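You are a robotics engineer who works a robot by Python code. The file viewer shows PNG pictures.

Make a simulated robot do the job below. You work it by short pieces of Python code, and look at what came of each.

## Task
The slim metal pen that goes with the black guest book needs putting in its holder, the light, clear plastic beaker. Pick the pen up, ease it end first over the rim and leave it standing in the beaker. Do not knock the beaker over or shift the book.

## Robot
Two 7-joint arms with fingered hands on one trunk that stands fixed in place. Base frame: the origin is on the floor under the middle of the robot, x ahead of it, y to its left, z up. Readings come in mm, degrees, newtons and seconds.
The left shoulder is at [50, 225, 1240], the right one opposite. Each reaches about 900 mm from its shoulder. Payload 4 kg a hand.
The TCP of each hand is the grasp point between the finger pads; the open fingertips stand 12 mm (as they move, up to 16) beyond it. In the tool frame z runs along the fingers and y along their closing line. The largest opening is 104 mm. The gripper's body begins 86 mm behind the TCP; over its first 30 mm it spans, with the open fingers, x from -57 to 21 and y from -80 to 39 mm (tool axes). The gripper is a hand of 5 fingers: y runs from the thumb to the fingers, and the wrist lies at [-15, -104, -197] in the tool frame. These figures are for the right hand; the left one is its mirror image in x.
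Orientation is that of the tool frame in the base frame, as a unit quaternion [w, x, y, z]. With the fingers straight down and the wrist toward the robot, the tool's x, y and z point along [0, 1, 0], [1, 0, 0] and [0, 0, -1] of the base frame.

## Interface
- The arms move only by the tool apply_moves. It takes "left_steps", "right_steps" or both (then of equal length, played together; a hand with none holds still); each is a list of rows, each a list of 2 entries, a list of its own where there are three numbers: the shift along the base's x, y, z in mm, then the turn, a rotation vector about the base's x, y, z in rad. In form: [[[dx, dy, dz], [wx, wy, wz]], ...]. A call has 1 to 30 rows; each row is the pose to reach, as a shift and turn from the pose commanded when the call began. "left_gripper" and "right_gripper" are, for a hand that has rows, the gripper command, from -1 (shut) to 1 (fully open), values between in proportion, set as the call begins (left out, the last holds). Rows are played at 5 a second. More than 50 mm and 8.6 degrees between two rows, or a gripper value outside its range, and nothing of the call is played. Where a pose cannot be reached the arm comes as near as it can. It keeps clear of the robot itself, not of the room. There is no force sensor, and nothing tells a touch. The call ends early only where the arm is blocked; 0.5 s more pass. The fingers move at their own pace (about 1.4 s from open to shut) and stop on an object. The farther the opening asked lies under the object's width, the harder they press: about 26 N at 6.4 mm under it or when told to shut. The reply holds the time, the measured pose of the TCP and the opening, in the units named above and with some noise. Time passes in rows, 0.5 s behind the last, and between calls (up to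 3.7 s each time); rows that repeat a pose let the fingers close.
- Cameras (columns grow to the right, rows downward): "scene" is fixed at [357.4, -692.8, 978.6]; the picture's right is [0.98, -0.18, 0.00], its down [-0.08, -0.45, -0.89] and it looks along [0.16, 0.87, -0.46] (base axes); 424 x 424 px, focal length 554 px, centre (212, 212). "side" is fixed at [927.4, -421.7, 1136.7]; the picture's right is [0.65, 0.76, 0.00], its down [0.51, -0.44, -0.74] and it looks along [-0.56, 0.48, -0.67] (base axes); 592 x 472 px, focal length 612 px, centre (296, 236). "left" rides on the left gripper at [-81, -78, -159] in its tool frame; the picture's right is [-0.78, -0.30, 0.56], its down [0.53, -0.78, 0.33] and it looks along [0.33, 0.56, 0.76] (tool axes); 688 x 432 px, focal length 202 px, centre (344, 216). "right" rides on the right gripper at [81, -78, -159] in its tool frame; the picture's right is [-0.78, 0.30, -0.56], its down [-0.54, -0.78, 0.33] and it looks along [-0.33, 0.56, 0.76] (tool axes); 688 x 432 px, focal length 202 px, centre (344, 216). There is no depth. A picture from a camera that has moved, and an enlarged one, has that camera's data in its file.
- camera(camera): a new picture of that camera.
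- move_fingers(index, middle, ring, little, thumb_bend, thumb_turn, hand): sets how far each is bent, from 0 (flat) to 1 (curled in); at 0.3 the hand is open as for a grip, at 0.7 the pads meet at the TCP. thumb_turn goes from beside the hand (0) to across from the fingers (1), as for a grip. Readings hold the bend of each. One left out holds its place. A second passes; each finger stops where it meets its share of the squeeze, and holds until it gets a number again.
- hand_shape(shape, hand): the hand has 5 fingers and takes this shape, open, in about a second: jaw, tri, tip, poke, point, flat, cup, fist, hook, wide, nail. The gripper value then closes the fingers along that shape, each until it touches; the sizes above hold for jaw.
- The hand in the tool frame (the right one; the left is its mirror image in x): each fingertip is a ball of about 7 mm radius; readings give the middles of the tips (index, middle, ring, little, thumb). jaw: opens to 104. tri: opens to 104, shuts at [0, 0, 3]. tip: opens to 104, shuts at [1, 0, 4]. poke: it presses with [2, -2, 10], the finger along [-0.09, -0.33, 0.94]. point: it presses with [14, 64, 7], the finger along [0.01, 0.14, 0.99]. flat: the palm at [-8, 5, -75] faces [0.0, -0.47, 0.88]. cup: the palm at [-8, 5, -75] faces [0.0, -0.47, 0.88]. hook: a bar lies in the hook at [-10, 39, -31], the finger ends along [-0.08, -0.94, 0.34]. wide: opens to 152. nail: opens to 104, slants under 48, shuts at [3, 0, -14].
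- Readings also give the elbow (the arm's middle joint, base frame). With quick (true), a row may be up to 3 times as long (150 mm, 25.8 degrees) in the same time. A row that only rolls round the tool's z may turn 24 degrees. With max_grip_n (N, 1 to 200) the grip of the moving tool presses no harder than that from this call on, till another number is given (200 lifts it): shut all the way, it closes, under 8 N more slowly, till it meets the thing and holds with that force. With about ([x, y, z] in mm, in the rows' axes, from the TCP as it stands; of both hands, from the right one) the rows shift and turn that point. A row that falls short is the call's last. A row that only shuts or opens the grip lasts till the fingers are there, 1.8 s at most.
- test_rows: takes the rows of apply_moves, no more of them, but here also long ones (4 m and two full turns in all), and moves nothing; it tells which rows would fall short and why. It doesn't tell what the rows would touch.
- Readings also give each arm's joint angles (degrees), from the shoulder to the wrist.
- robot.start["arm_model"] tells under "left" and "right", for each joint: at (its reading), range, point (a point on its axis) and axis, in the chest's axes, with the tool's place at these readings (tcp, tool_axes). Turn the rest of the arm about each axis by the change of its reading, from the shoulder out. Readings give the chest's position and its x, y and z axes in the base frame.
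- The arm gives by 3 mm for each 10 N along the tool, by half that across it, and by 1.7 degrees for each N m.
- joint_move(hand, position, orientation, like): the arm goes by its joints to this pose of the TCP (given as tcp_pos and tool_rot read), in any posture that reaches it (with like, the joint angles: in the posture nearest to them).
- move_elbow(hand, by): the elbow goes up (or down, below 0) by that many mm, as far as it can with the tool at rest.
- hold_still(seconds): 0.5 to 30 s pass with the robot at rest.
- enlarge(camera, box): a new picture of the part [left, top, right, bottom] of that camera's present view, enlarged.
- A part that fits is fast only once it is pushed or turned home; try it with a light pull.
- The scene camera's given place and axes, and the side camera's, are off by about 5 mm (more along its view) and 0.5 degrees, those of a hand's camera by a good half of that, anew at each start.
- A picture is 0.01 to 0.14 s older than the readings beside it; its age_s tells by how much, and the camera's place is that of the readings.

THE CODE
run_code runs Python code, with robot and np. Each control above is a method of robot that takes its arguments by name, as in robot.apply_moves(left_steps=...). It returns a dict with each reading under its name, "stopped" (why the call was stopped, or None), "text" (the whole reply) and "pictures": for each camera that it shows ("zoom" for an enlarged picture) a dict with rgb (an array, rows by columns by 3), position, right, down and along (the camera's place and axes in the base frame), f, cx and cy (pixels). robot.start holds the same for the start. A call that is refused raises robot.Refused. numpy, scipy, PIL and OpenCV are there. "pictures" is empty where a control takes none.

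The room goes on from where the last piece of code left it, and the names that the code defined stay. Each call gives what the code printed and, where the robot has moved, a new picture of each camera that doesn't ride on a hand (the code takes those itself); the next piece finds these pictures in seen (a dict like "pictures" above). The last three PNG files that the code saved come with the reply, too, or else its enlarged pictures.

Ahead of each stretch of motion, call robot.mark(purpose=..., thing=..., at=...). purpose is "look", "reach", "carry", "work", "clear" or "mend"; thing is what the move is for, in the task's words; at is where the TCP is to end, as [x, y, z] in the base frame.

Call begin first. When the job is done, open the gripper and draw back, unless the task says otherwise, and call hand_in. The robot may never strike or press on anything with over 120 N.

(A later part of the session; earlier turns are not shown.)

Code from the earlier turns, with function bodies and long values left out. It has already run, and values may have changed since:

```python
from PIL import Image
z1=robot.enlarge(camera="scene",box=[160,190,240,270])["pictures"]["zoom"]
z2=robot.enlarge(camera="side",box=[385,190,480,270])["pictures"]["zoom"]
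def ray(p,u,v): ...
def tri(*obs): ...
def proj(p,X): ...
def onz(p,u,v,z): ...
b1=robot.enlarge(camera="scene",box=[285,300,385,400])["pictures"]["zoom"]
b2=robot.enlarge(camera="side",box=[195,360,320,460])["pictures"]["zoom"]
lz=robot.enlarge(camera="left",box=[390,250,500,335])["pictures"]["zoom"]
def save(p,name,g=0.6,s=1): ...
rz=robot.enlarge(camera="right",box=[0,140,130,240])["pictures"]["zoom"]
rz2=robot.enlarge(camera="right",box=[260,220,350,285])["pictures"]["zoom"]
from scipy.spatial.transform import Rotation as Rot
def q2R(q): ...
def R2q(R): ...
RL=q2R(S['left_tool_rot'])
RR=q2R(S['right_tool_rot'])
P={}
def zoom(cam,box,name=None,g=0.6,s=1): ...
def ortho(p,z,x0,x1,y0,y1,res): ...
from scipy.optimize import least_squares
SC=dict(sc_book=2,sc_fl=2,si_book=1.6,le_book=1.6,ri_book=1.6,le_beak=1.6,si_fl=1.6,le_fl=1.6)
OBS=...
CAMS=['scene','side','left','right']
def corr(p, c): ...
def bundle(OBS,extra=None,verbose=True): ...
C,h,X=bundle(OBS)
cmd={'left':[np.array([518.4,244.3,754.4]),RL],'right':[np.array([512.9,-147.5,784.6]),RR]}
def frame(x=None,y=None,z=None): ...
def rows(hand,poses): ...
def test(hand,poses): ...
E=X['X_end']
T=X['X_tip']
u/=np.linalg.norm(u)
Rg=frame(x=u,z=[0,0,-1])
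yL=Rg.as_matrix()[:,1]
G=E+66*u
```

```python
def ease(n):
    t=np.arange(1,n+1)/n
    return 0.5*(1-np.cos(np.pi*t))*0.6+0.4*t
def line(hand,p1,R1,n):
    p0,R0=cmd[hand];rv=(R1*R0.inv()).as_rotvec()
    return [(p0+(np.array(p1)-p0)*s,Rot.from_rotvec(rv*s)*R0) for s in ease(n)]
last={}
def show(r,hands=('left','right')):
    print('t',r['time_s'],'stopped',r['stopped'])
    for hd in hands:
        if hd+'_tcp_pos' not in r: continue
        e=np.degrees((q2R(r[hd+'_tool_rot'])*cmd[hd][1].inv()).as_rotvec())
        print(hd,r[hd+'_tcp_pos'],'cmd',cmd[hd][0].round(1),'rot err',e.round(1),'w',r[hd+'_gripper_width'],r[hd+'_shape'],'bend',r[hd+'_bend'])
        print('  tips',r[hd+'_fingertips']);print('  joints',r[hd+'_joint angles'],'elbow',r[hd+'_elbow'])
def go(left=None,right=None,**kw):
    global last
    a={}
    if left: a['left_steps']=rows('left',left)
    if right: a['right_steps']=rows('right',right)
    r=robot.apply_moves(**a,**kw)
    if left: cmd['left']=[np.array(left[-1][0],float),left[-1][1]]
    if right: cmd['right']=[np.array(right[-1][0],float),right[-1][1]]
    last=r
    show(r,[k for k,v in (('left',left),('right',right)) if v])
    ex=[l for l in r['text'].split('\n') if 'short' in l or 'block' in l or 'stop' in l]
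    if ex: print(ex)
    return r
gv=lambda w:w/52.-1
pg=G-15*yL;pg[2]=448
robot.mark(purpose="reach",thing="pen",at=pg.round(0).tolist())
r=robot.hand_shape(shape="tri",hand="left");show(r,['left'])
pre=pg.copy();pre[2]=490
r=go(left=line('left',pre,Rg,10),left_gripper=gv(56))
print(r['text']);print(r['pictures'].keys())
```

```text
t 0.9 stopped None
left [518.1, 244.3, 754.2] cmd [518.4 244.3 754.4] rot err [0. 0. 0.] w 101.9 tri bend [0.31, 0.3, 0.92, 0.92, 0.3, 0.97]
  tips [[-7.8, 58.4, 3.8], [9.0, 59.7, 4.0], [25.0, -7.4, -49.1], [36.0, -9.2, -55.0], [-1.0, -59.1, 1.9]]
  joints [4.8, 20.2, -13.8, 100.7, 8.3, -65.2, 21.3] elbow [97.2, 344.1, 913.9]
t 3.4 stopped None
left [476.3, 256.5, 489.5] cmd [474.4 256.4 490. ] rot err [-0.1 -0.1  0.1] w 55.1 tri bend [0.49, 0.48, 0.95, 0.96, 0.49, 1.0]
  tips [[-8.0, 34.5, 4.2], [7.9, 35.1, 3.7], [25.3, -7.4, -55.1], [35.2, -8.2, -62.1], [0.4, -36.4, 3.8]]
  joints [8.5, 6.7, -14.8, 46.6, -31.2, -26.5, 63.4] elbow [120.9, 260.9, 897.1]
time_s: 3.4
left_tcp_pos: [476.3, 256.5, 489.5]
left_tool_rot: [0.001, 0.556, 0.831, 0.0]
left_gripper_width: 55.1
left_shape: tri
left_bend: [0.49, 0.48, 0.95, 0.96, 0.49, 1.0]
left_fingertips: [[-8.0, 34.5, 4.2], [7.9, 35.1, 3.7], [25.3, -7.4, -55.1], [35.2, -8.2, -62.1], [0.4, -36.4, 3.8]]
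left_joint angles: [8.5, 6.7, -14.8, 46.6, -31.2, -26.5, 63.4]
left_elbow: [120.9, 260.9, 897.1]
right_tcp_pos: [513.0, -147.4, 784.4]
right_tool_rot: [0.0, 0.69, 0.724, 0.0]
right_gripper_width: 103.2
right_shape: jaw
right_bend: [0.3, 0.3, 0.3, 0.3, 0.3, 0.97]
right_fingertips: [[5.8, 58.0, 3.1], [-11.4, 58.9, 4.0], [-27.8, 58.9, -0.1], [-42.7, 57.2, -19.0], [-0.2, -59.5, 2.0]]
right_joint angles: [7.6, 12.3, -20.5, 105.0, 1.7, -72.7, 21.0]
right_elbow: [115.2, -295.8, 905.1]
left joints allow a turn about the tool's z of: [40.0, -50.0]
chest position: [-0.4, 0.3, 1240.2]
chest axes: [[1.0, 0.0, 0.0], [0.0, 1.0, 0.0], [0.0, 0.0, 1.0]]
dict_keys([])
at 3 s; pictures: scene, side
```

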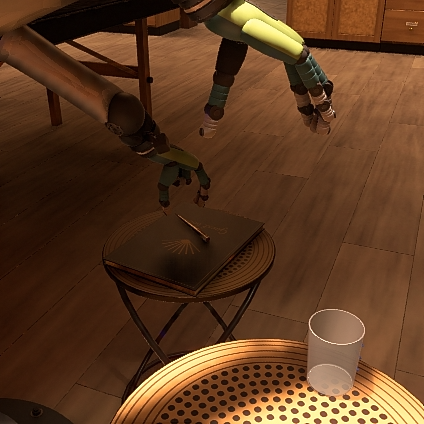

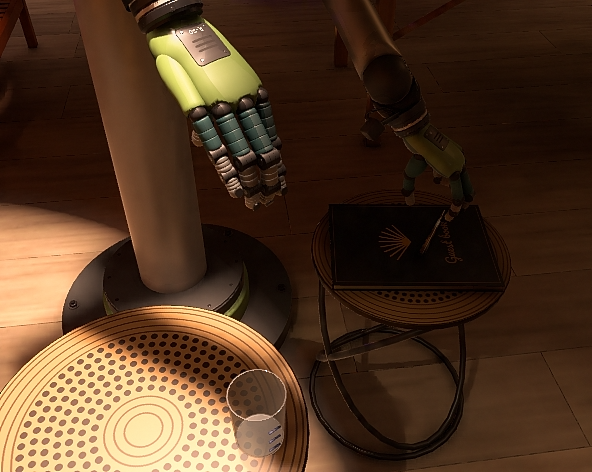

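```python
from PIL import ImageDraw
def tipsW(r,hd):
    return np.array(r[hd+'_tcp_pos'])+q2R(r[hd+'_tool_rot']).apply(np.array(r[hd+'_fingertips']))
def over(name,balls=(),pts=(),lines=(),g=0.5,s=1.6,out=None):
    p=P[name];q=corr(p,C[p['cam']]);SC[name]=s
    a=(255*(p['rgb']/255.)**g).astype(np.uint8);im=Image.fromarray(a);im=im.resize((int(im.width*s),int(im.height*s)),Image.LANCZOS)
    d=ImageDraw.Draw(im)
    for b in balls:
        c=proj(q,b)*s;rad=7*q['f']*s/((b-q['position'])@q['along'])
        d.ellipse([c[0]-rad,c[1]-rad,c[0]+rad,c[1]+rad],outline=(0,255,0))
    for b in pts:
        c=proj(q,b)*s;d.line([c[0]-6,c[1],c[0]+6,c[1]],fill=(0,255,255));d.line([c[0],c[1]-6,c[0],c[1]+6],fill=(0,255,255))
    for l in lines:
        d.line([tuple(proj(q,b)*s) for b in l],fill=(255,0,255))
    im.save((out or name)+'.png')
rd=robot.camera(camera='left');print(rd.get('left_tcp_pos'))
tw=tipsW(last,'left')[[0,1,4]]
zoom('left',[260,190,520,400],'l2');zoom('scene',[150,175,235,260],'sc2');zoom('side',[385,175,490,265],'si2')
pts=[X[k] for k in X if k[0]=='B' or k in('X_tip','X_end')]
over('l2',tw,pts);over('sc2',tw,pts,s=2);over('si2',tw,pts)
```

```text
None
at 3 s; pictures: l2.png, sc2.png, si2.png
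```

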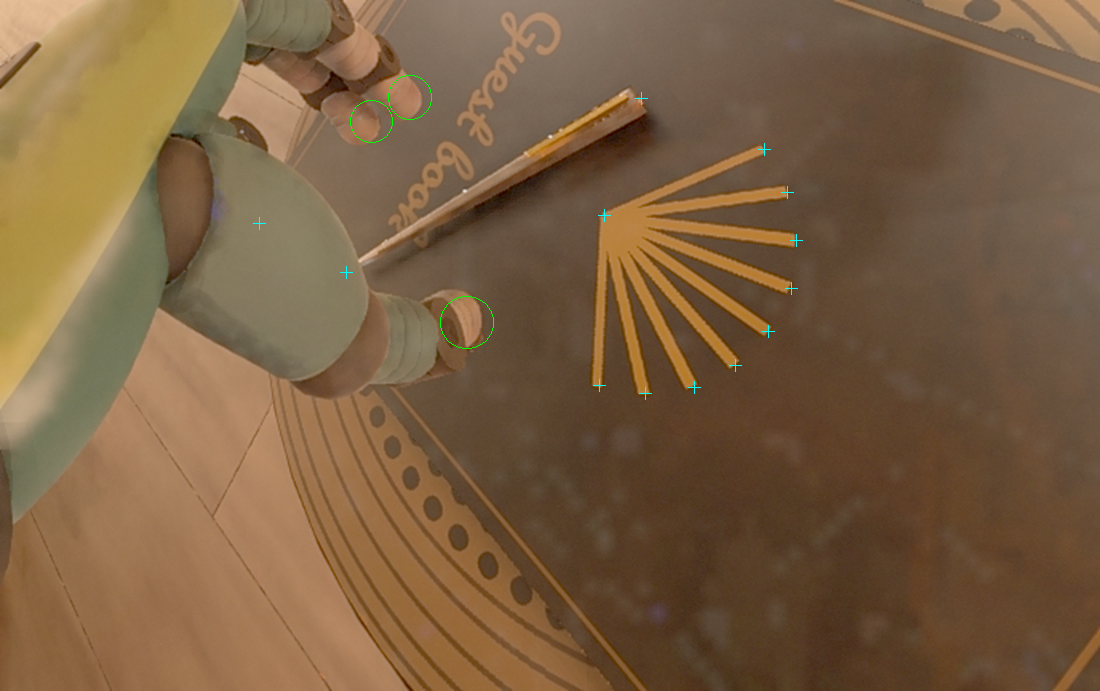

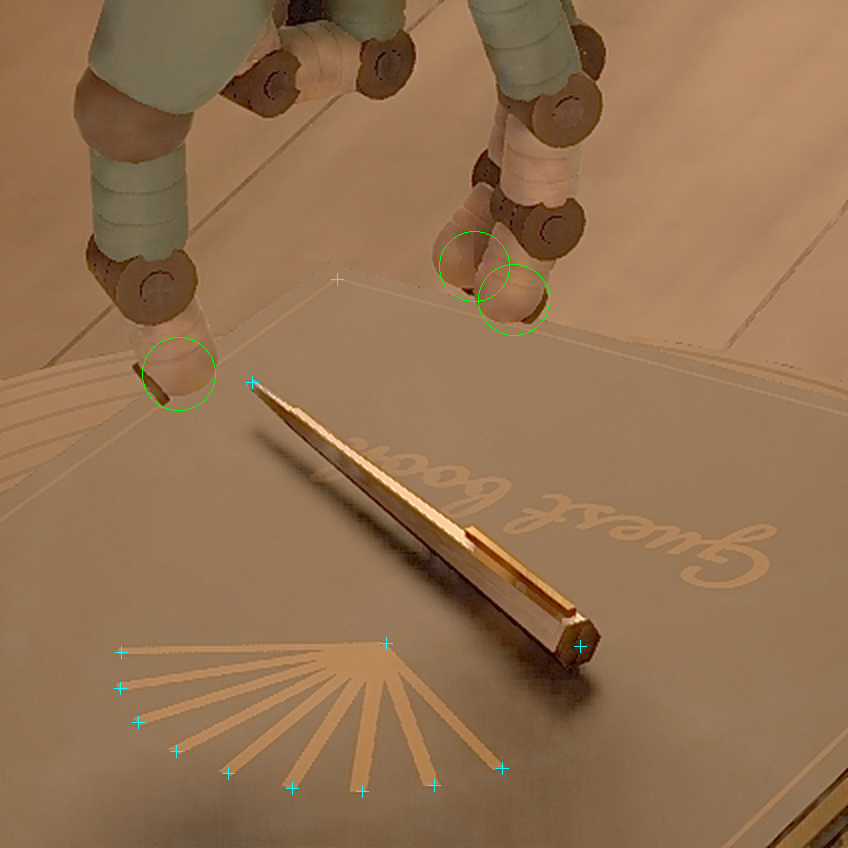

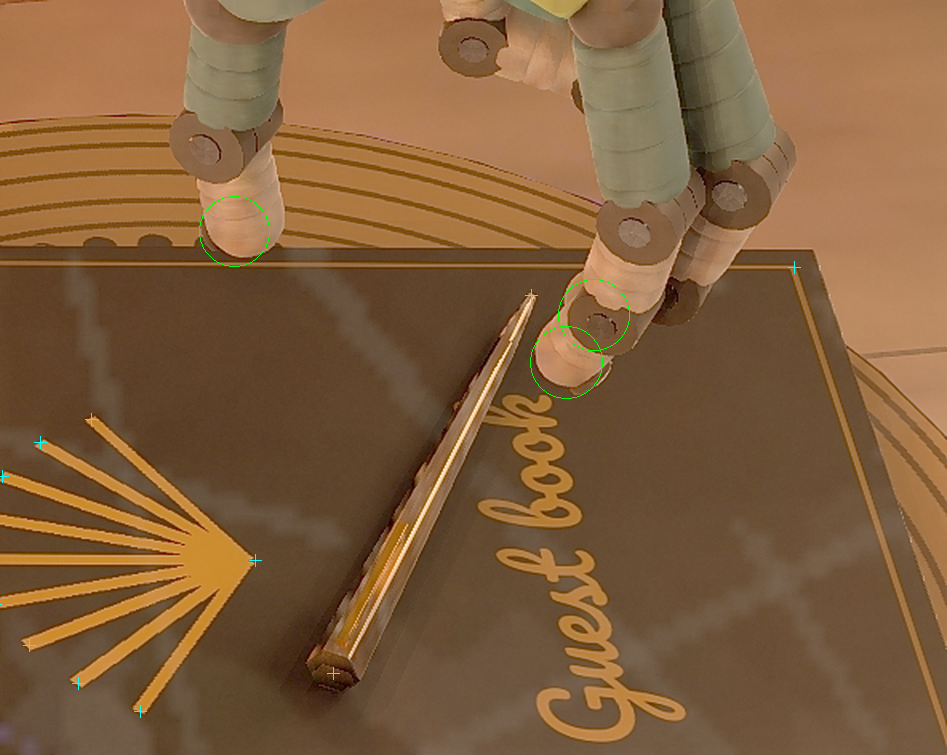

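```python
zoom('left',[365,205,465,320],'l3');over('l3',s=1.6)
for k in OBS:
    if k[0]=='B' or k=='X_end': print(k,(proj(corr(P['l3'],C['left']),X[k])*1.6).round(0))
zoom('left',[325,190,395,290],'l4');over('l4',tw,s=1.6)
```

```text
B_apex [498. 303.]
B_r1 [792. 183.]
B_r2 [833. 260.]
B_r3 [849. 348.]
B_r4 [840. 436.]
B_r5 [799. 514.]
B_r6 [739. 577.]
B_r7 [662. 617.]
B_r8 [574. 629.]
B_r9 [489. 615.]
B_c1 [-132.  318.]
B_c2 [ 288. -313.]
B_c3 [2017.  285.]
B_c4 [ 978. 1652.]
X_end [567.  90.]
at 3 s; pictures: l3.png, l4.png
```

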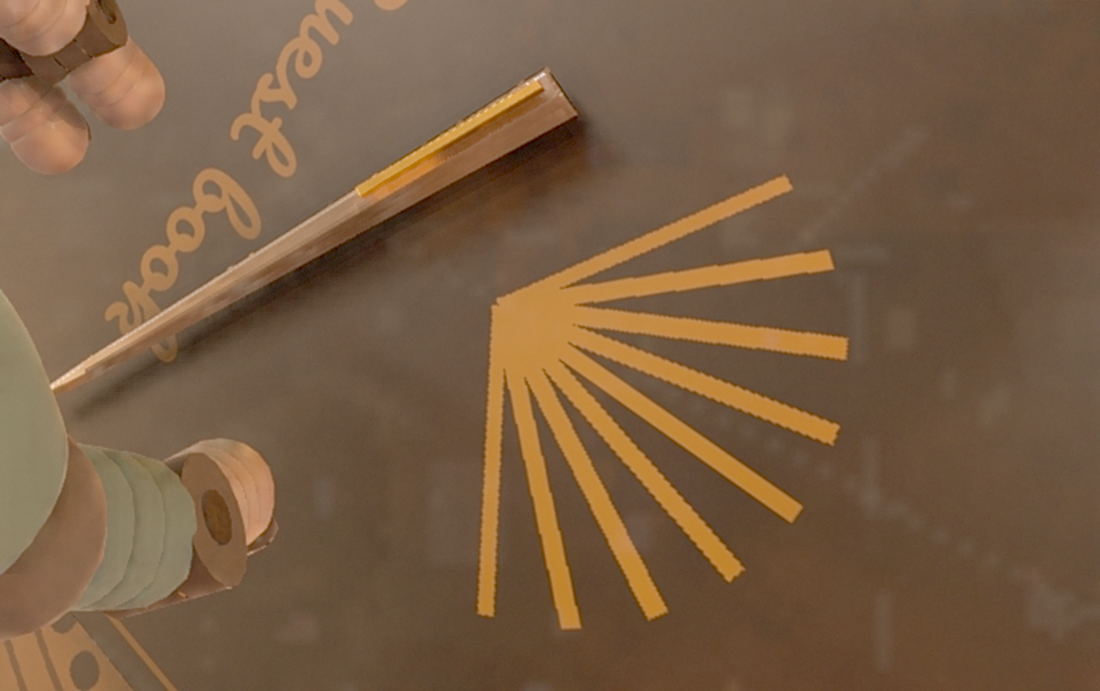

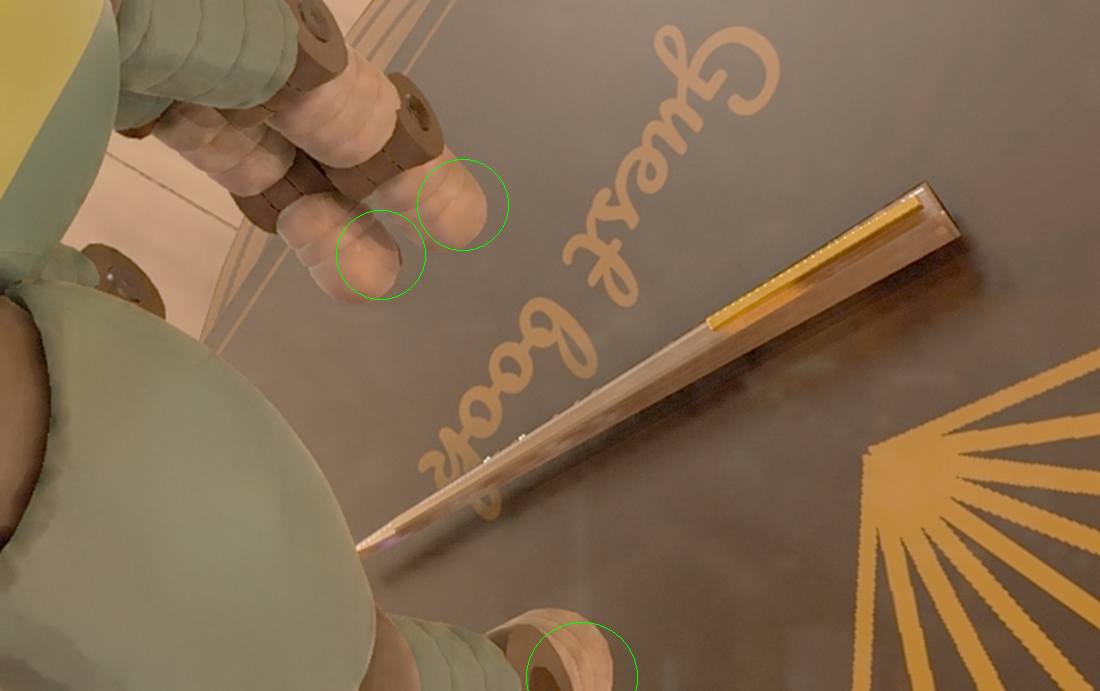

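```python
for k,uv in dict(B_apex=(495,302),B_r1=(788,183),B_r2=(831,260),B_r3=(848,348),B_r4=(837,435),B_r5=(797,514),B_r6=(736,576),B_r7=(658,616),B_r8=(571,628),B_r9=(486,615),X_end=(563,92)).items():
    OBS[k].append(('l3',)+uv)
OBS['X_idx']=[('sc2',511,289),('si2',571,352),('l4',443,205)]
OBS['X_thb']=[('sc2',180,361),('si2',245,220),('l4',562,662)]
C,h,X=bundle(OBS)
print(tw.round(1))
def ex(C,h,X): return list((X['X_idx']-tw[0])/1.5)+list((X['X_thb']-tw[2])/1.5)
C2,h2,X2=bundle(OBS,ex)
```

```text
cost 28.421400304064747 228 h 435.58447440795027 1.2011311840102954 maxres 1.8516884944689047
scene [ 0.4  2.2 -7.5] [-0.15 -0.06  0.36]
side [ 2.1 -0.4  2.3] [ 0.08 -0.1  -0.22]
left [-0.3  1.3 -2.4] [ 0.15 -0.05  0.15]
right [-0.   0.   3.7] [-0.11 -0.   -0.05]
B_apex [477.7 219.  435.6] [1.1 1.1 1.2]
B_c1 [490.1 376.7 435.6] [1.3 1.3 1.2]
B_c2 [631.8 254.9 435.6] [1.2 1.2 1.2]
B_c3 [463.4  58.9 435.6] [1.1 1.1 1.2]
B_c4 [322.3 180.5 435.6] [1.3 1.2 1.2]
X_rim [ 602.4 -199.8  538.7] [1.2 1.3 1.6]
X_bot [ 602.6 -199.8  450.4] [1.2 1.4 1.8]
X_tip [464.3 319.3 442.3] [1.4 1.7 1.7]
X_end [512.8 201.4 441. ] [1.2 1.2 1.5]
X_idx [510.6 264.3 487.1] [1.2 1.3 1.3]
X_thb [443.4 244.1 488.4] [1.2 1.3 1.4]
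[[511.2 262.3 485.4]
 [505.7 277.2 485.8]
 [442.5 243.  485.7]]
cost 30.400916344117093 234 h 434.5292696728609 0.8940805567176638 maxres 1.8128064440998497
scene [ 0.2  3.4 -7.4] [-0.16 -0.04  0.32]
side [2.  0.4 2.9] [ 0.07 -0.12 -0.22]
left [ 0.9  1.8 -2. ] [ 0.2  -0.05  0.13]
right [-0.2  0.7  4.4] [-0.1   0.02 -0.08]
B_apex [477.6 218.3 434.5] [0.8 0.8 0.9]
B_c1 [490.  375.9 434.5] [1.  1.1 0.9]
B_c2 [631.7 254.2 434.5] [0.9 0.9 0.9]
B_c3 [463.4  58.3 434.5] [0.8 0.9 0.9]
B_c4 [322.3 179.7 434.5] [1.  1.  0.9]
X_rim [ 602.3 -200.4  537.8] [1.1 1.2 1.4]
X_bot [ 602.6 -200.4  449.6] [1.1 1.3 1.6]
X_tip [464.2 318.5 441.3] [1.1 1.5 1.5]
X_end [512.7 200.7 440. ] [0.9 0.9 1.2]
X_idx [510.5 263.4 486. ] [0.9 0.9 0.9]
X_thb [443.3 243.5 487.1] [0.9 0.9 1. ]
at 3 s; pictures: none, as the robot has not moved
```

```python
C={k:(C[k]+C2[k])/2 for k in C};X={k:(X[k]+X2[k])/2 for k in X};h=(h+h2)/2
G=X['X_end']+66*u
pg=G-16.5*yL;pg[2]=447.2
print(pg,np.linalg.norm(pg-[50,225,1240]))
robot.mark(purpose="reach",thing="pen",at=pg.round(0).tolist())
p0=cmd['left'][0]
r=go(left=[(p0+(pg-p0)*s,Rg) for s in (0.2,0.48,0.72,0.88,0.97,1.0)])
tw=tipsW(last,'left')[[0,1,4]];print(tw.round(1))
zoom('left',[310,190,450,320],'l2');zoom('scene',[150,185,235,270],'sc2');zoom('side',[385,185,490,275],'si2')
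pts=[X[k] for k in X if k[0]=='B' or k in('X_tip','X_end')]
over('l2',tw,pts);over('sc2',tw,pts,s=2);over('si2',tw,pts)
```

```text
[472.38039318 255.79735577 447.2       ] 898.8245177248946
t 5.0 stopped None
left [473.4, 256.4, 446.1] cmd [472.4 255.8 447.2] rot err [ 0.  0. -0.] w 55.1 tri bend [0.49, 0.48, 0.95, 0.96, 0.49, 1.0]
  tips [[-8.0, 34.5, 4.2], [7.9, 35.1, 3.7], [25.3, -7.4, -55.1], [35.2, -8.2, -62.1], [0.4, -36.4, 3.8]]
  joints [18.8, 2.6, -12.7, 20.0, -64.5, -15.4, 95.1] elbow [179.8, 236.4, 915.4]
[[508.4 262.1 441.9]
 [502.9 277.  442.4]
 [439.6 242.9 442.3]]
at 5 s; pictures: scene, side, l2.png, sc2.png, si2.png
```

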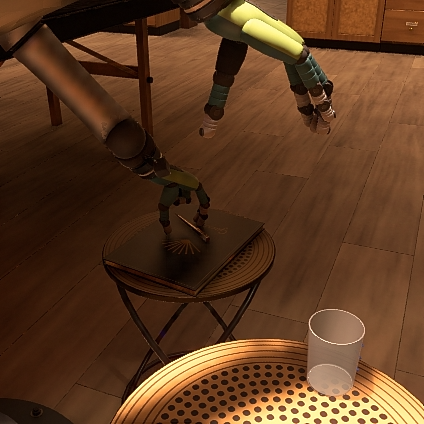

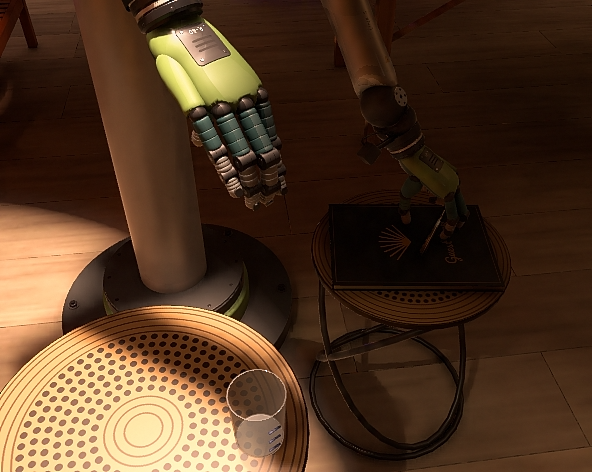

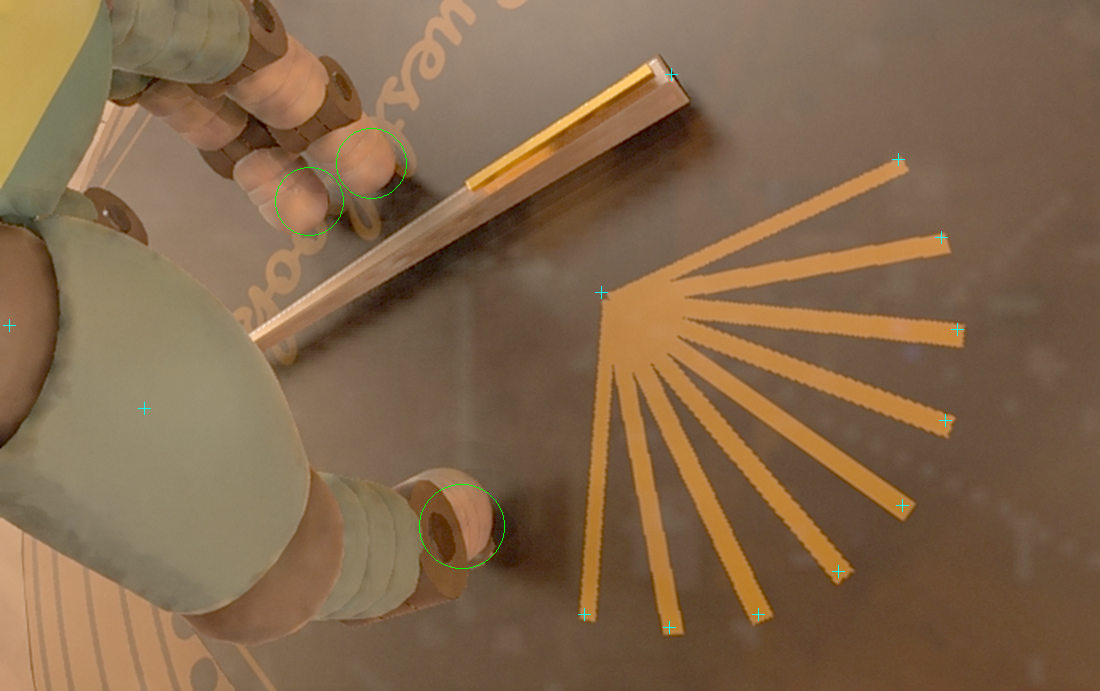

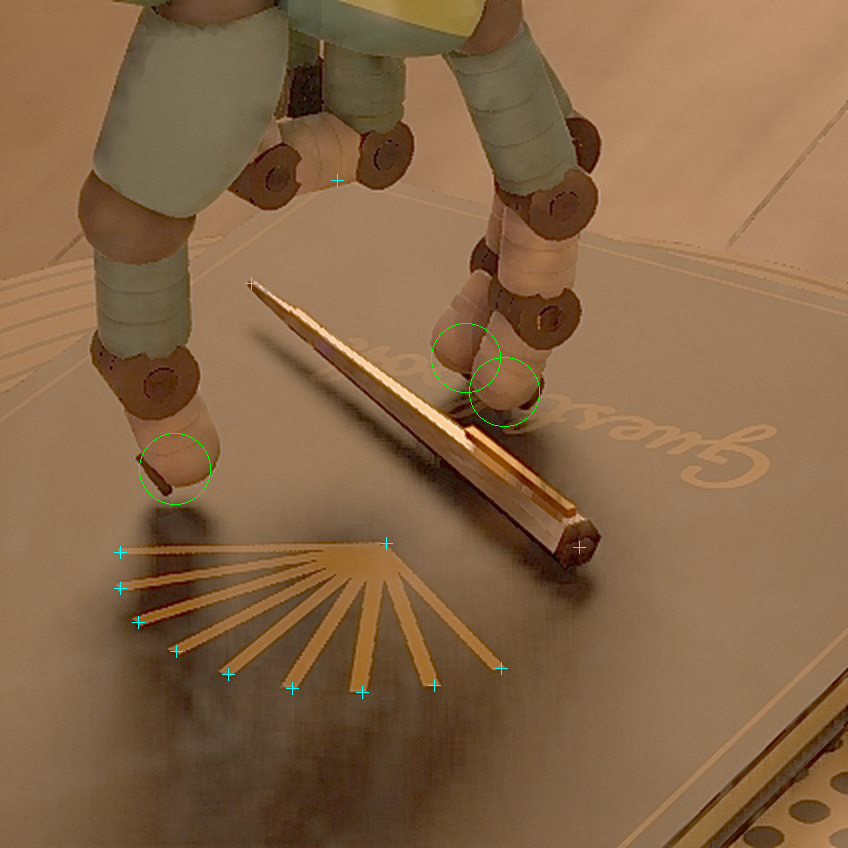

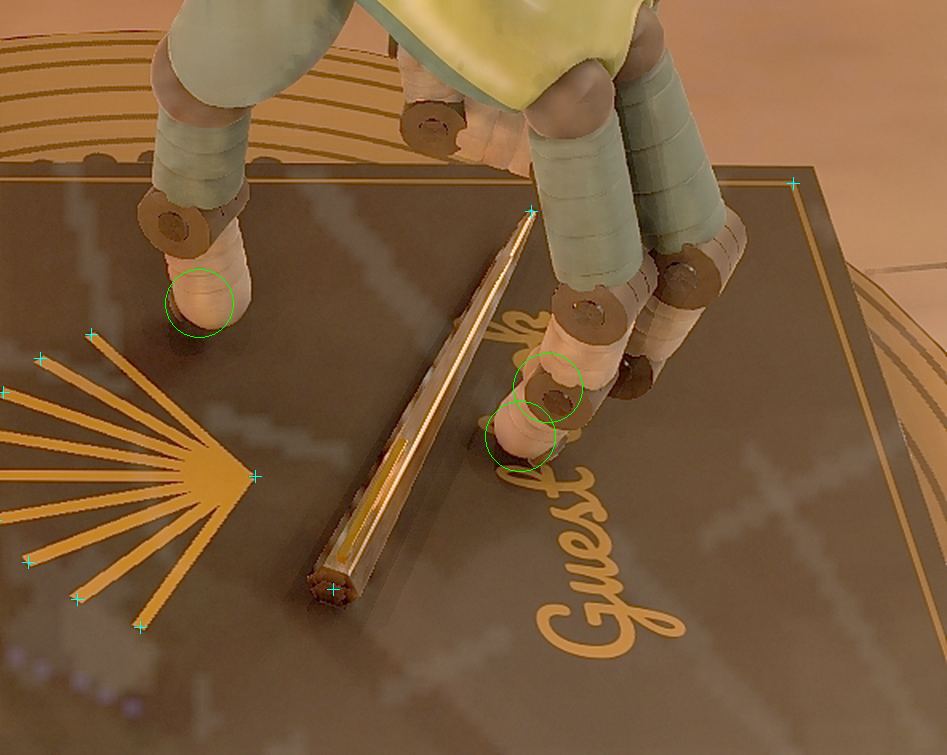

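```python
pg2=pg+[0,0,-0.9]
robot.mark(purpose="reach",thing="pen",at=pg2.round(0).tolist())
r=go(left=[(pg2,Rg)]*4,left_gripper=-1,max_grip_n=7)
tw=tipsW(last,'left')[[0,1,4]];print(tw.round(1))
zoom('left',[310,190,450,320],'l2');zoom('scene',[150,185,235,270],'sc2');zoom('side',[385,185,490,275],'si2')
over('l2',tw,pts);over('sc2',tw,pts,s=2);over('si2',tw,pts)
```

```text
t 7.9 stopped None
left [473.3, 257.4, 445.3] cmd [472.4 255.8 446.3] rot err [-0.1 -0.1  0.1] w 1.0 tri bend [0.68, 0.69, 0.99, 1.0, 0.66, 1.0]
  tips [[-8.8, 3.7, 5.4], [8.8, 8.7, 3.5], [24.9, -7.4, -62.6], [36.4, -7.5, -66.3], [0.6, -14.5, 3.6]]
  joints [19.2, 2.6, -13.1, 19.2, -65.7, -15.3, 96.8] elbow [181.8, 236.1, 916.9]
[[480.1 250.7 439.9]
 [478.  268.8 441.8]
 [459.7 252.4 441.7]]
at 8 s; pictures: scene, side, l2.png, sc2.png, si2.png
```

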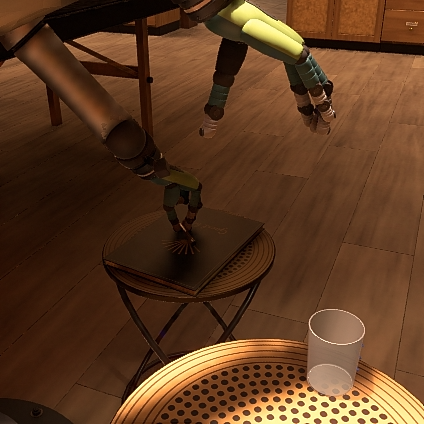

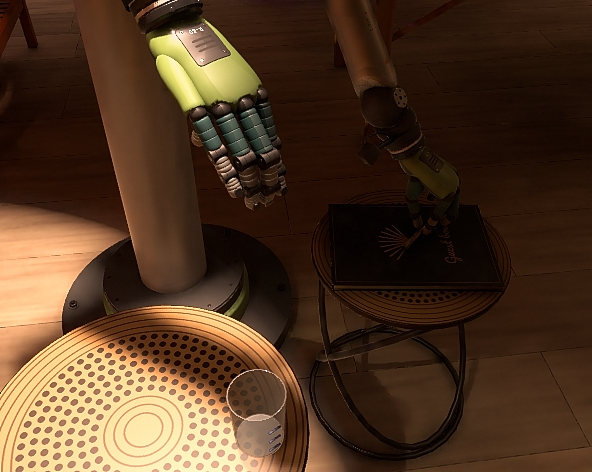

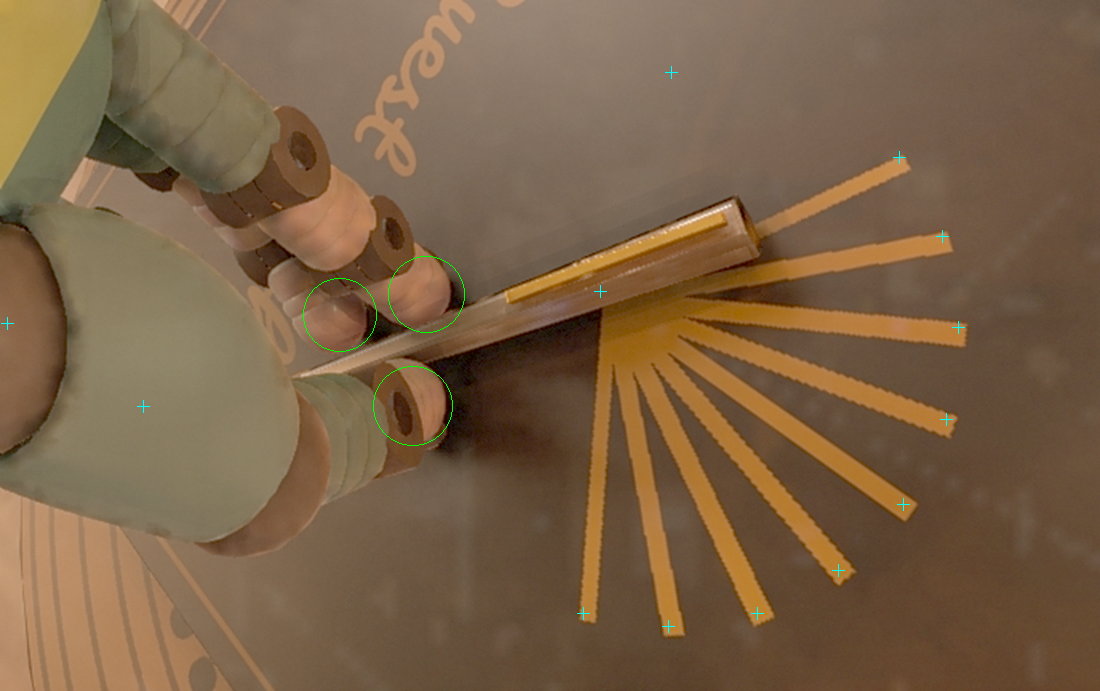

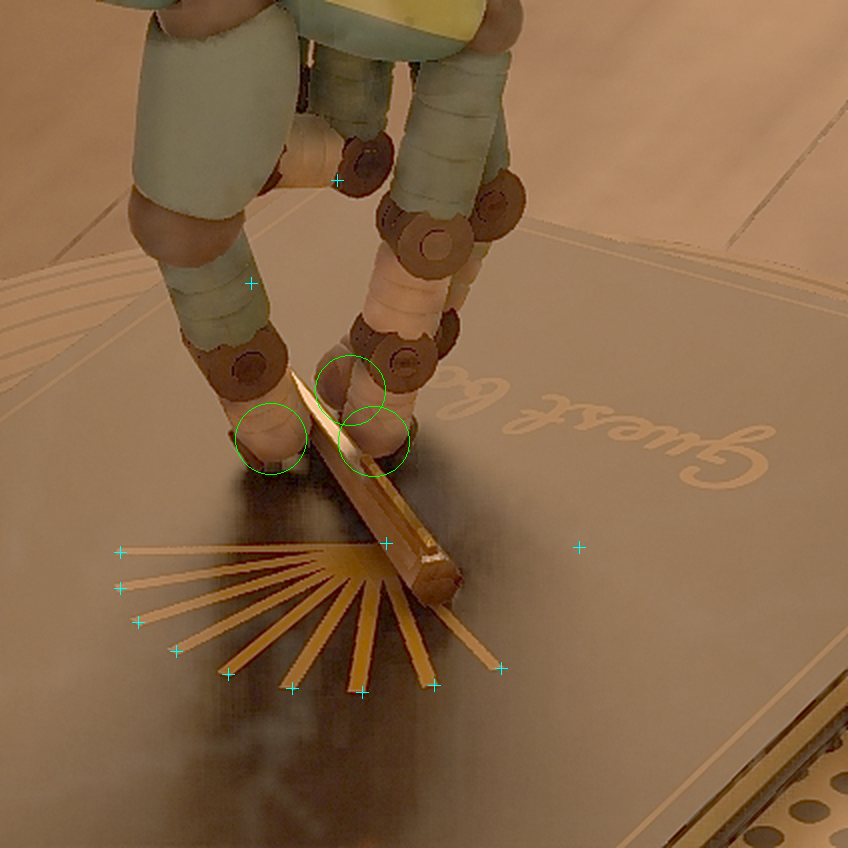

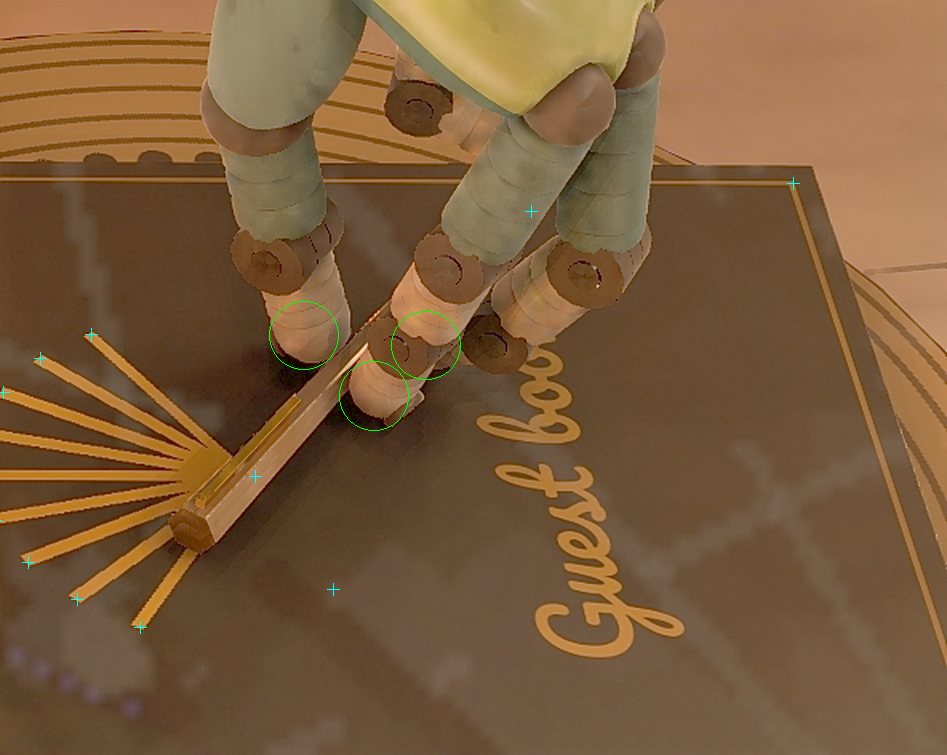

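```python
robot.mark(purpose="carry",thing="pen",at=[500,25,665])
p0=cmd['left'][0]
r=go(left=[(p0+np.array([0,0,dz]),Rg) for dz in (4,11,19,28,38,46)])
tw=tipsW(last,'left')[[0,1,4]];print(tw.round(1))
zoom('left',[310,190,450,320],'l2');zoom('scene',[145,165,230,250],'sc2');zoom('side',[380,175,485,265],'si2')
over('l2',tw,pts);over('sc2',tw,pts,s=2);over('si2',tw,pts)
```

```text
t 9.6 stopped None
left [474.5, 255.8, 490.4] cmd [472.4 255.8 492.3] rot err [0.  0.  0.1] w 2.2 tri bend [0.68, 0.69, 1.0, 1.0, 0.65, 1.0]
  tips [[-8.8, 3.7, 5.4], [8.0, 8.2, 4.0], [25.4, -5.7, -65.4], [36.1, -5.3, -70.3], [0.6, -14.5, 3.6]]
  joints [7.6, 5.7, -12.4, 47.8, -31.5, -26.6, 60.9] elbow [115.9, 257.4, 896.2]
[[481.3 249.1 485. ]
 [479.  266.3 486.4]
 [460.9 250.8 486.8]]
at 10 s; pictures: scene, side, l2.png, sc2.png, si2.png
```

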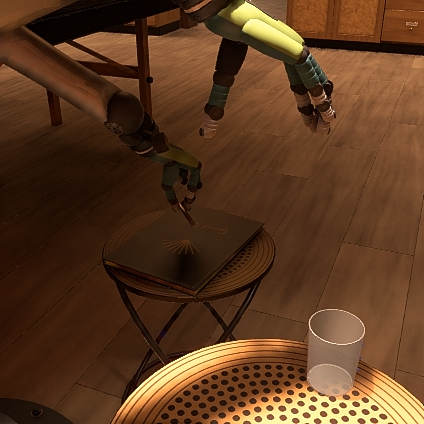

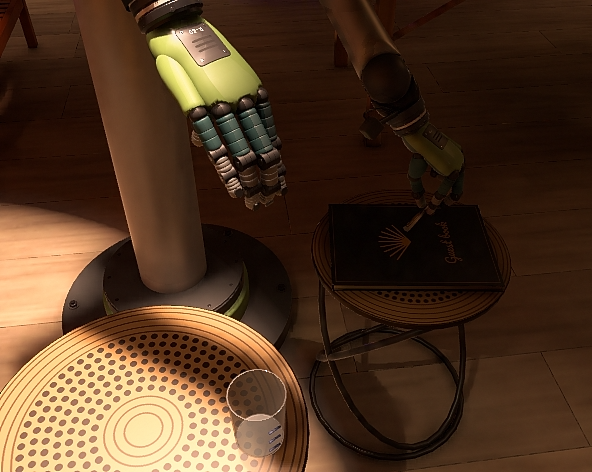

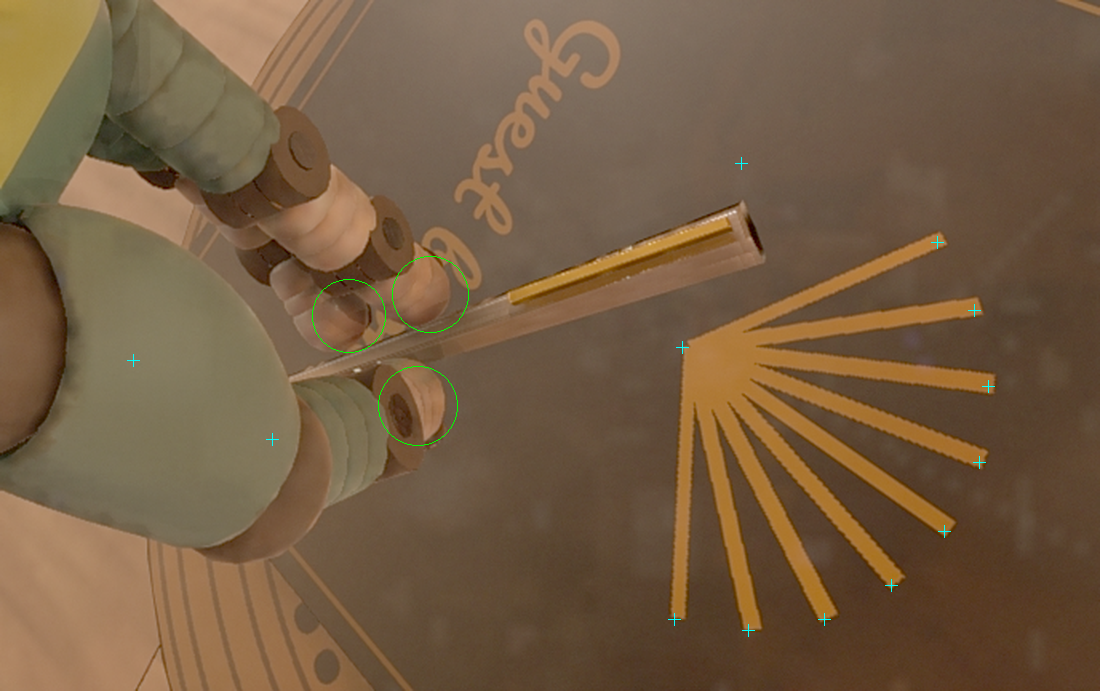

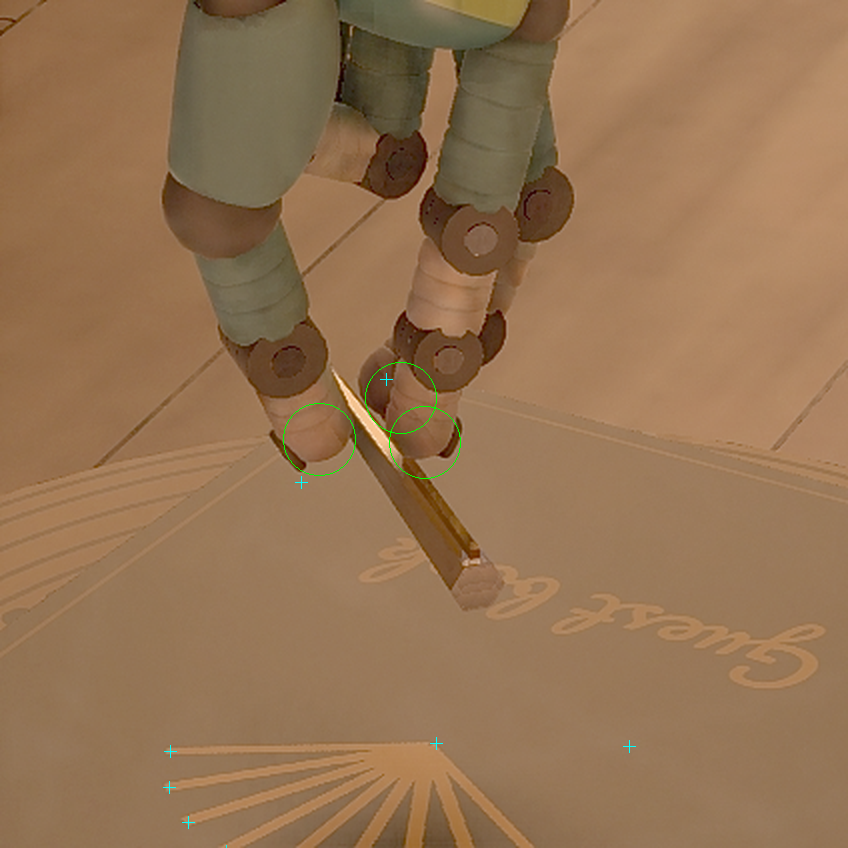

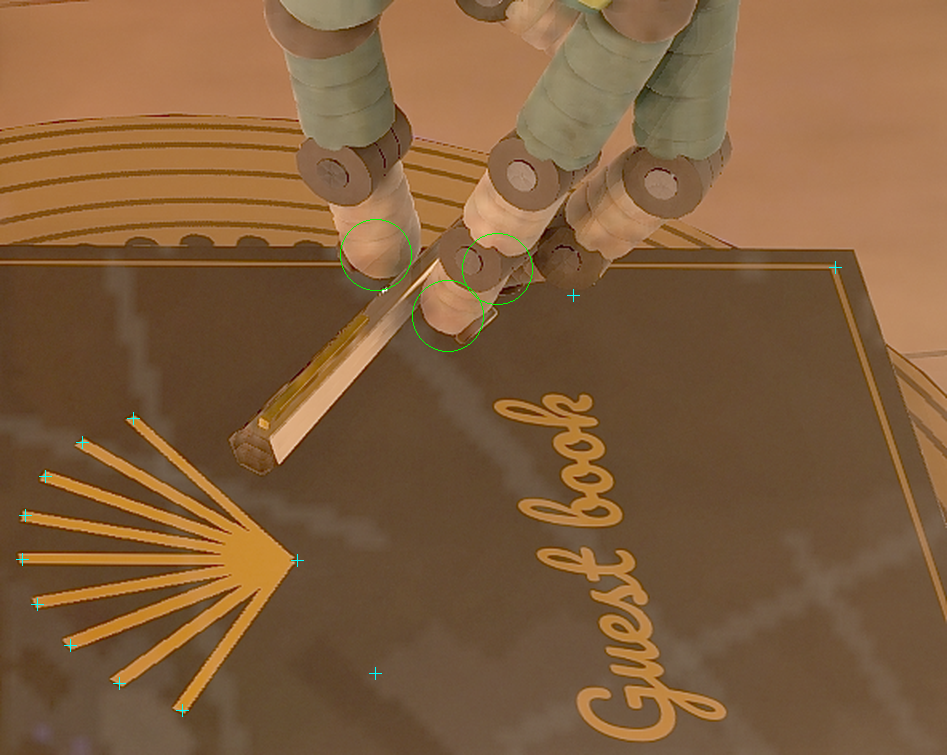

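```python
def T3(*o):
    return tri(*[(corr(P[n],C[P[n]['cam']]),(a+.5)/SC[n],(b+.5)/SC[n]) for n,a,b in o])
def toTool(r,hd,Xw): return q2R(r[hd+'_tool_rot']).inv().apply(np.array(Xw)-r[hd+'_tcp_pos'])
e,res=T3(('sc2',479,587),('si2',254,451),('l2',753,233));print(e,res,toTool(last,'left',e))
c1,res=T3(('sc2',405,458),('si2',362,318),('l2',511,298));print(c1,res,toTool(last,'left',c1))
c0,res=T3(('sc2',474,551),('si2',263,423),('l2',729,223));print(c0,res,toTool(last,'left',c0))
print(P['l2']['position'],np.array(last['left_tcp_pos'])+q2R(last['left_tool_rot']).apply([-81,-78,-159]))
eT=toTool(last,'left',e)
mid=np.array([-2.0,-4.6,3.5])
a=(mid-eT);print(np.linalg.norm(a));a/=np.linalg.norm(a);print(a)
```

```text
[483.4 190.5 484.4] [0.4, 0.2, 0.3] [-63.75590214 -16.68786812   6.        ]
[475.6 228.9 492.2] [0.9, 0.4, 0.7] [-25.28476558  -9.24665504  -1.8       ]
[483.2 192.2 490.8] [0.8, 0.3, 0.6] [-62.10819548 -16.22411951  -0.4       ]
[432.5 152.1 652.2] [433.30532701 151.1673143  649.4       ]
62.977440442633316
[ 0.98060356  0.19193965 -0.03969675]
at 10 s; pictures: none, as the robot has not moved
```

```python
phi=np.radians(47)
d=np.array([0,np.cos(phi),-np.sin(phi)])
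penT=frame(x=a,z=[0,0,1])           # pen frame in the left tool
RhL=frame(x=d,y=[1,0,0])*penT.inv()
RhR=frame(y=[1,0,0],z=d)
Eh=np.array([520,-25,712.])
pL_h=Eh-RhL.apply(eT)
pR_pre=Eh-32*d
print(pL_h,pR_pre,np.degrees((RhL*cmd['left'][1].inv()).magnitude()),np.degrees((RhR*cmd['right'][1].inv()).magnitude()))
def bez(hand,pc,p1,R1,n):
    p0,R0=cmd[hand];rv=(R1*R0.inv()).as_rotvec();pc=np.array(pc,float);p1=np.array(p1,float)
    return [((1-s)**2*p0+2*s*(1-s)*pc+s*s*p1,Rot.from_rotvec(rv*s)*R0) for s in ease(n)]
n=14
Lp=bez('left',[480,215,640],pL_h,RhL,n);Rp=line('right',pR_pre,RhR,n)
print(robot.test_rows(left_steps=rows('left',Lp),right_steps=rows('right',Rp))['text'])
pR_g=Eh+10*d
print(robot.test_rows(left_steps=rows('left',Lp+[Lp[-1]]),right_steps=rows('right',Rp+[(pR_g,RhR)]))['text'])
for nm,pp in(('L',Lp),('R',Rp)):
    print(nm,max(np.linalg.norm(pp[i+1][0]-pp[i][0]) for i in range(n-1)),max(np.degrees((pp[i+1][1]*pp[i][1].inv()).magnitude()) for i in range(n-1)))
print('cams',pL_h+RhL.apply([-81,-78,-159]),pR_g+RhR.apply([81,-78,-159]))
print('wrists',pL_h+RhL.apply([15,-104,-197]),pR_g+RhR.apply([-15,-104,-197]))
for c in('scene','side'): print(c,proj(seen[c],Eh),proj(seen[c],Eh+127*d))
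```

```text
[524.13015255  22.46004205 666.06759043] [520.         -46.82394752 735.40331845] 50.47478978476369 43.08398312994996
every row is in reach
left fingertips at the last pose, as now bent (base frame): [[530.0, 13.0, 669.0], [531.0, 25.0, 656.0], [515.0, 88.0, 691.0], [512.0, 98.0, 685.0], [510.0, 19.0, 666.0]]
right fingertips at the last pose, as now bent (base frame): [[578.0, -40.0, 738.0], [579.0, -52.0, 725.0], [579.0, -67.0, 717.0], [577.0, -91.0, 720.0], [461.0, -46.0, 734.0]]
every row is in reach
left fingertips at the last pose, as now bent (base frame): [[530.0, 13.0, 669.0], [531.0, 25.0, 656.0], [515.0, 88.0, 691.0], [512.0, 98.0, 685.0], [510.0, 19.0, 666.0]]
right fingertips at the last pose, as now bent (base frame): [[578.0, -12.0, 707.0], [579.0, -24.0, 695.0], [579.0, -39.0, 686.0], [577.0, -63.0, 690.0], [461.0, -17.0, 703.0]]
L 29.025927648476667 4.811646060239523
R 10.703222200680903 4.1070973959603645
cams [463.14211463  81.32030185 841.40135514] [442.         -67.37810582 876.21356871]
wrists [419.18556763 168.32686611 798.5798681 ] [ 416.         -163.50399886  838.5331668 ]
scene [241.86950522 151.41024897] [227.52932937 187.92861724]
side [327.97127162 176.59299512] [373.58900523 207.43205935]
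at 10 s; pictures: scene, side
```

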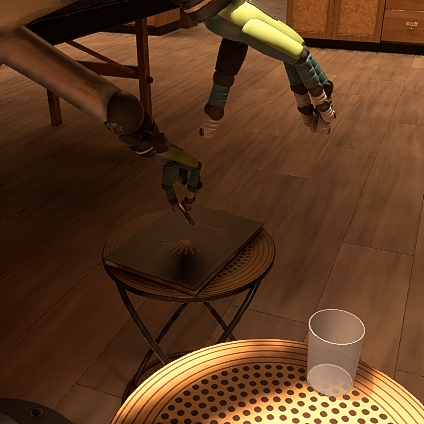

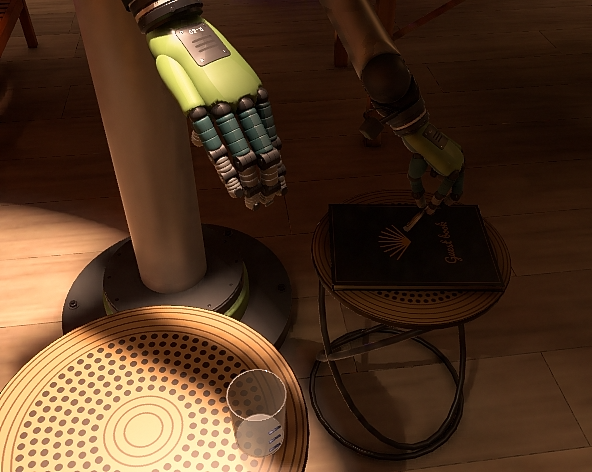

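```python
robot.mark(purpose="carry",thing="pen",at=pL_h.round(0).tolist())
r=robot.hand_shape(shape="tri",hand="right")
r=go(left=Lp,right=Rp,right_gripper=gv(34))
twL=tipsW(last,'left')[[0,1,4]];twR=tipsW(last,'right')[[0,1,4]]
zoom('left',[310,190,450,320],'l2');zoom('scene',[200,115,285,200],'sc2');zoom('side',[280,135,390,225],'si2');zoom('right',[230,180,400,330],'r2')
pp=[Eh,Eh+127*d]
over('sc2',list(twL)+list(twR),pp,s=2);over('si2',list(twL)+list(twR),pp);over('r2',list(twL)+list(twR),pp)
```

```text
t 13.7 stopped None
left [523.6, 21.7, 668.6] cmd [524.1  22.5 666.1] rot err [ 0.1  0.2 -0.1] w 2.0 tri bend [0.68, 0.7, 1.0, 1.0, 0.66, 1.0]
  tips [[-8.8, 3.7, 5.4], [8.0, 8.2, 4.0], [25.4, -5.7, -65.4], [36.1, -5.3, -70.3], [-0.1, -14.8, 3.3]]
  joints [11.5, 13.8, -32.4, 71.2, 48.5, -26.6, 32.0] elbow [134.3, 298.8, 907.5]
right [519.3, -46.6, 734.7] cmd [520.  -46.8 735.4] rot err [-0.4  0.1  0.3] w 32.5 tri bend [0.57, 0.57, 0.95, 0.96, 0.58, 1.0]
  tips [[7.6, 22.9, 4.5], [-8.4, 23.5, 3.2], [-25.1, -6.5, -54.6], [-35.8, -7.6, -62.0], [-0.3, -25.1, 2.3]]
  joints [5.9, 13.0, -20.9, 86.9, 43.4, -39.8, 20.1] elbow [103.6, -297.7, 898.2]
at 14 s; pictures: scene, side, sc2.png, si2.png, r2.png
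```

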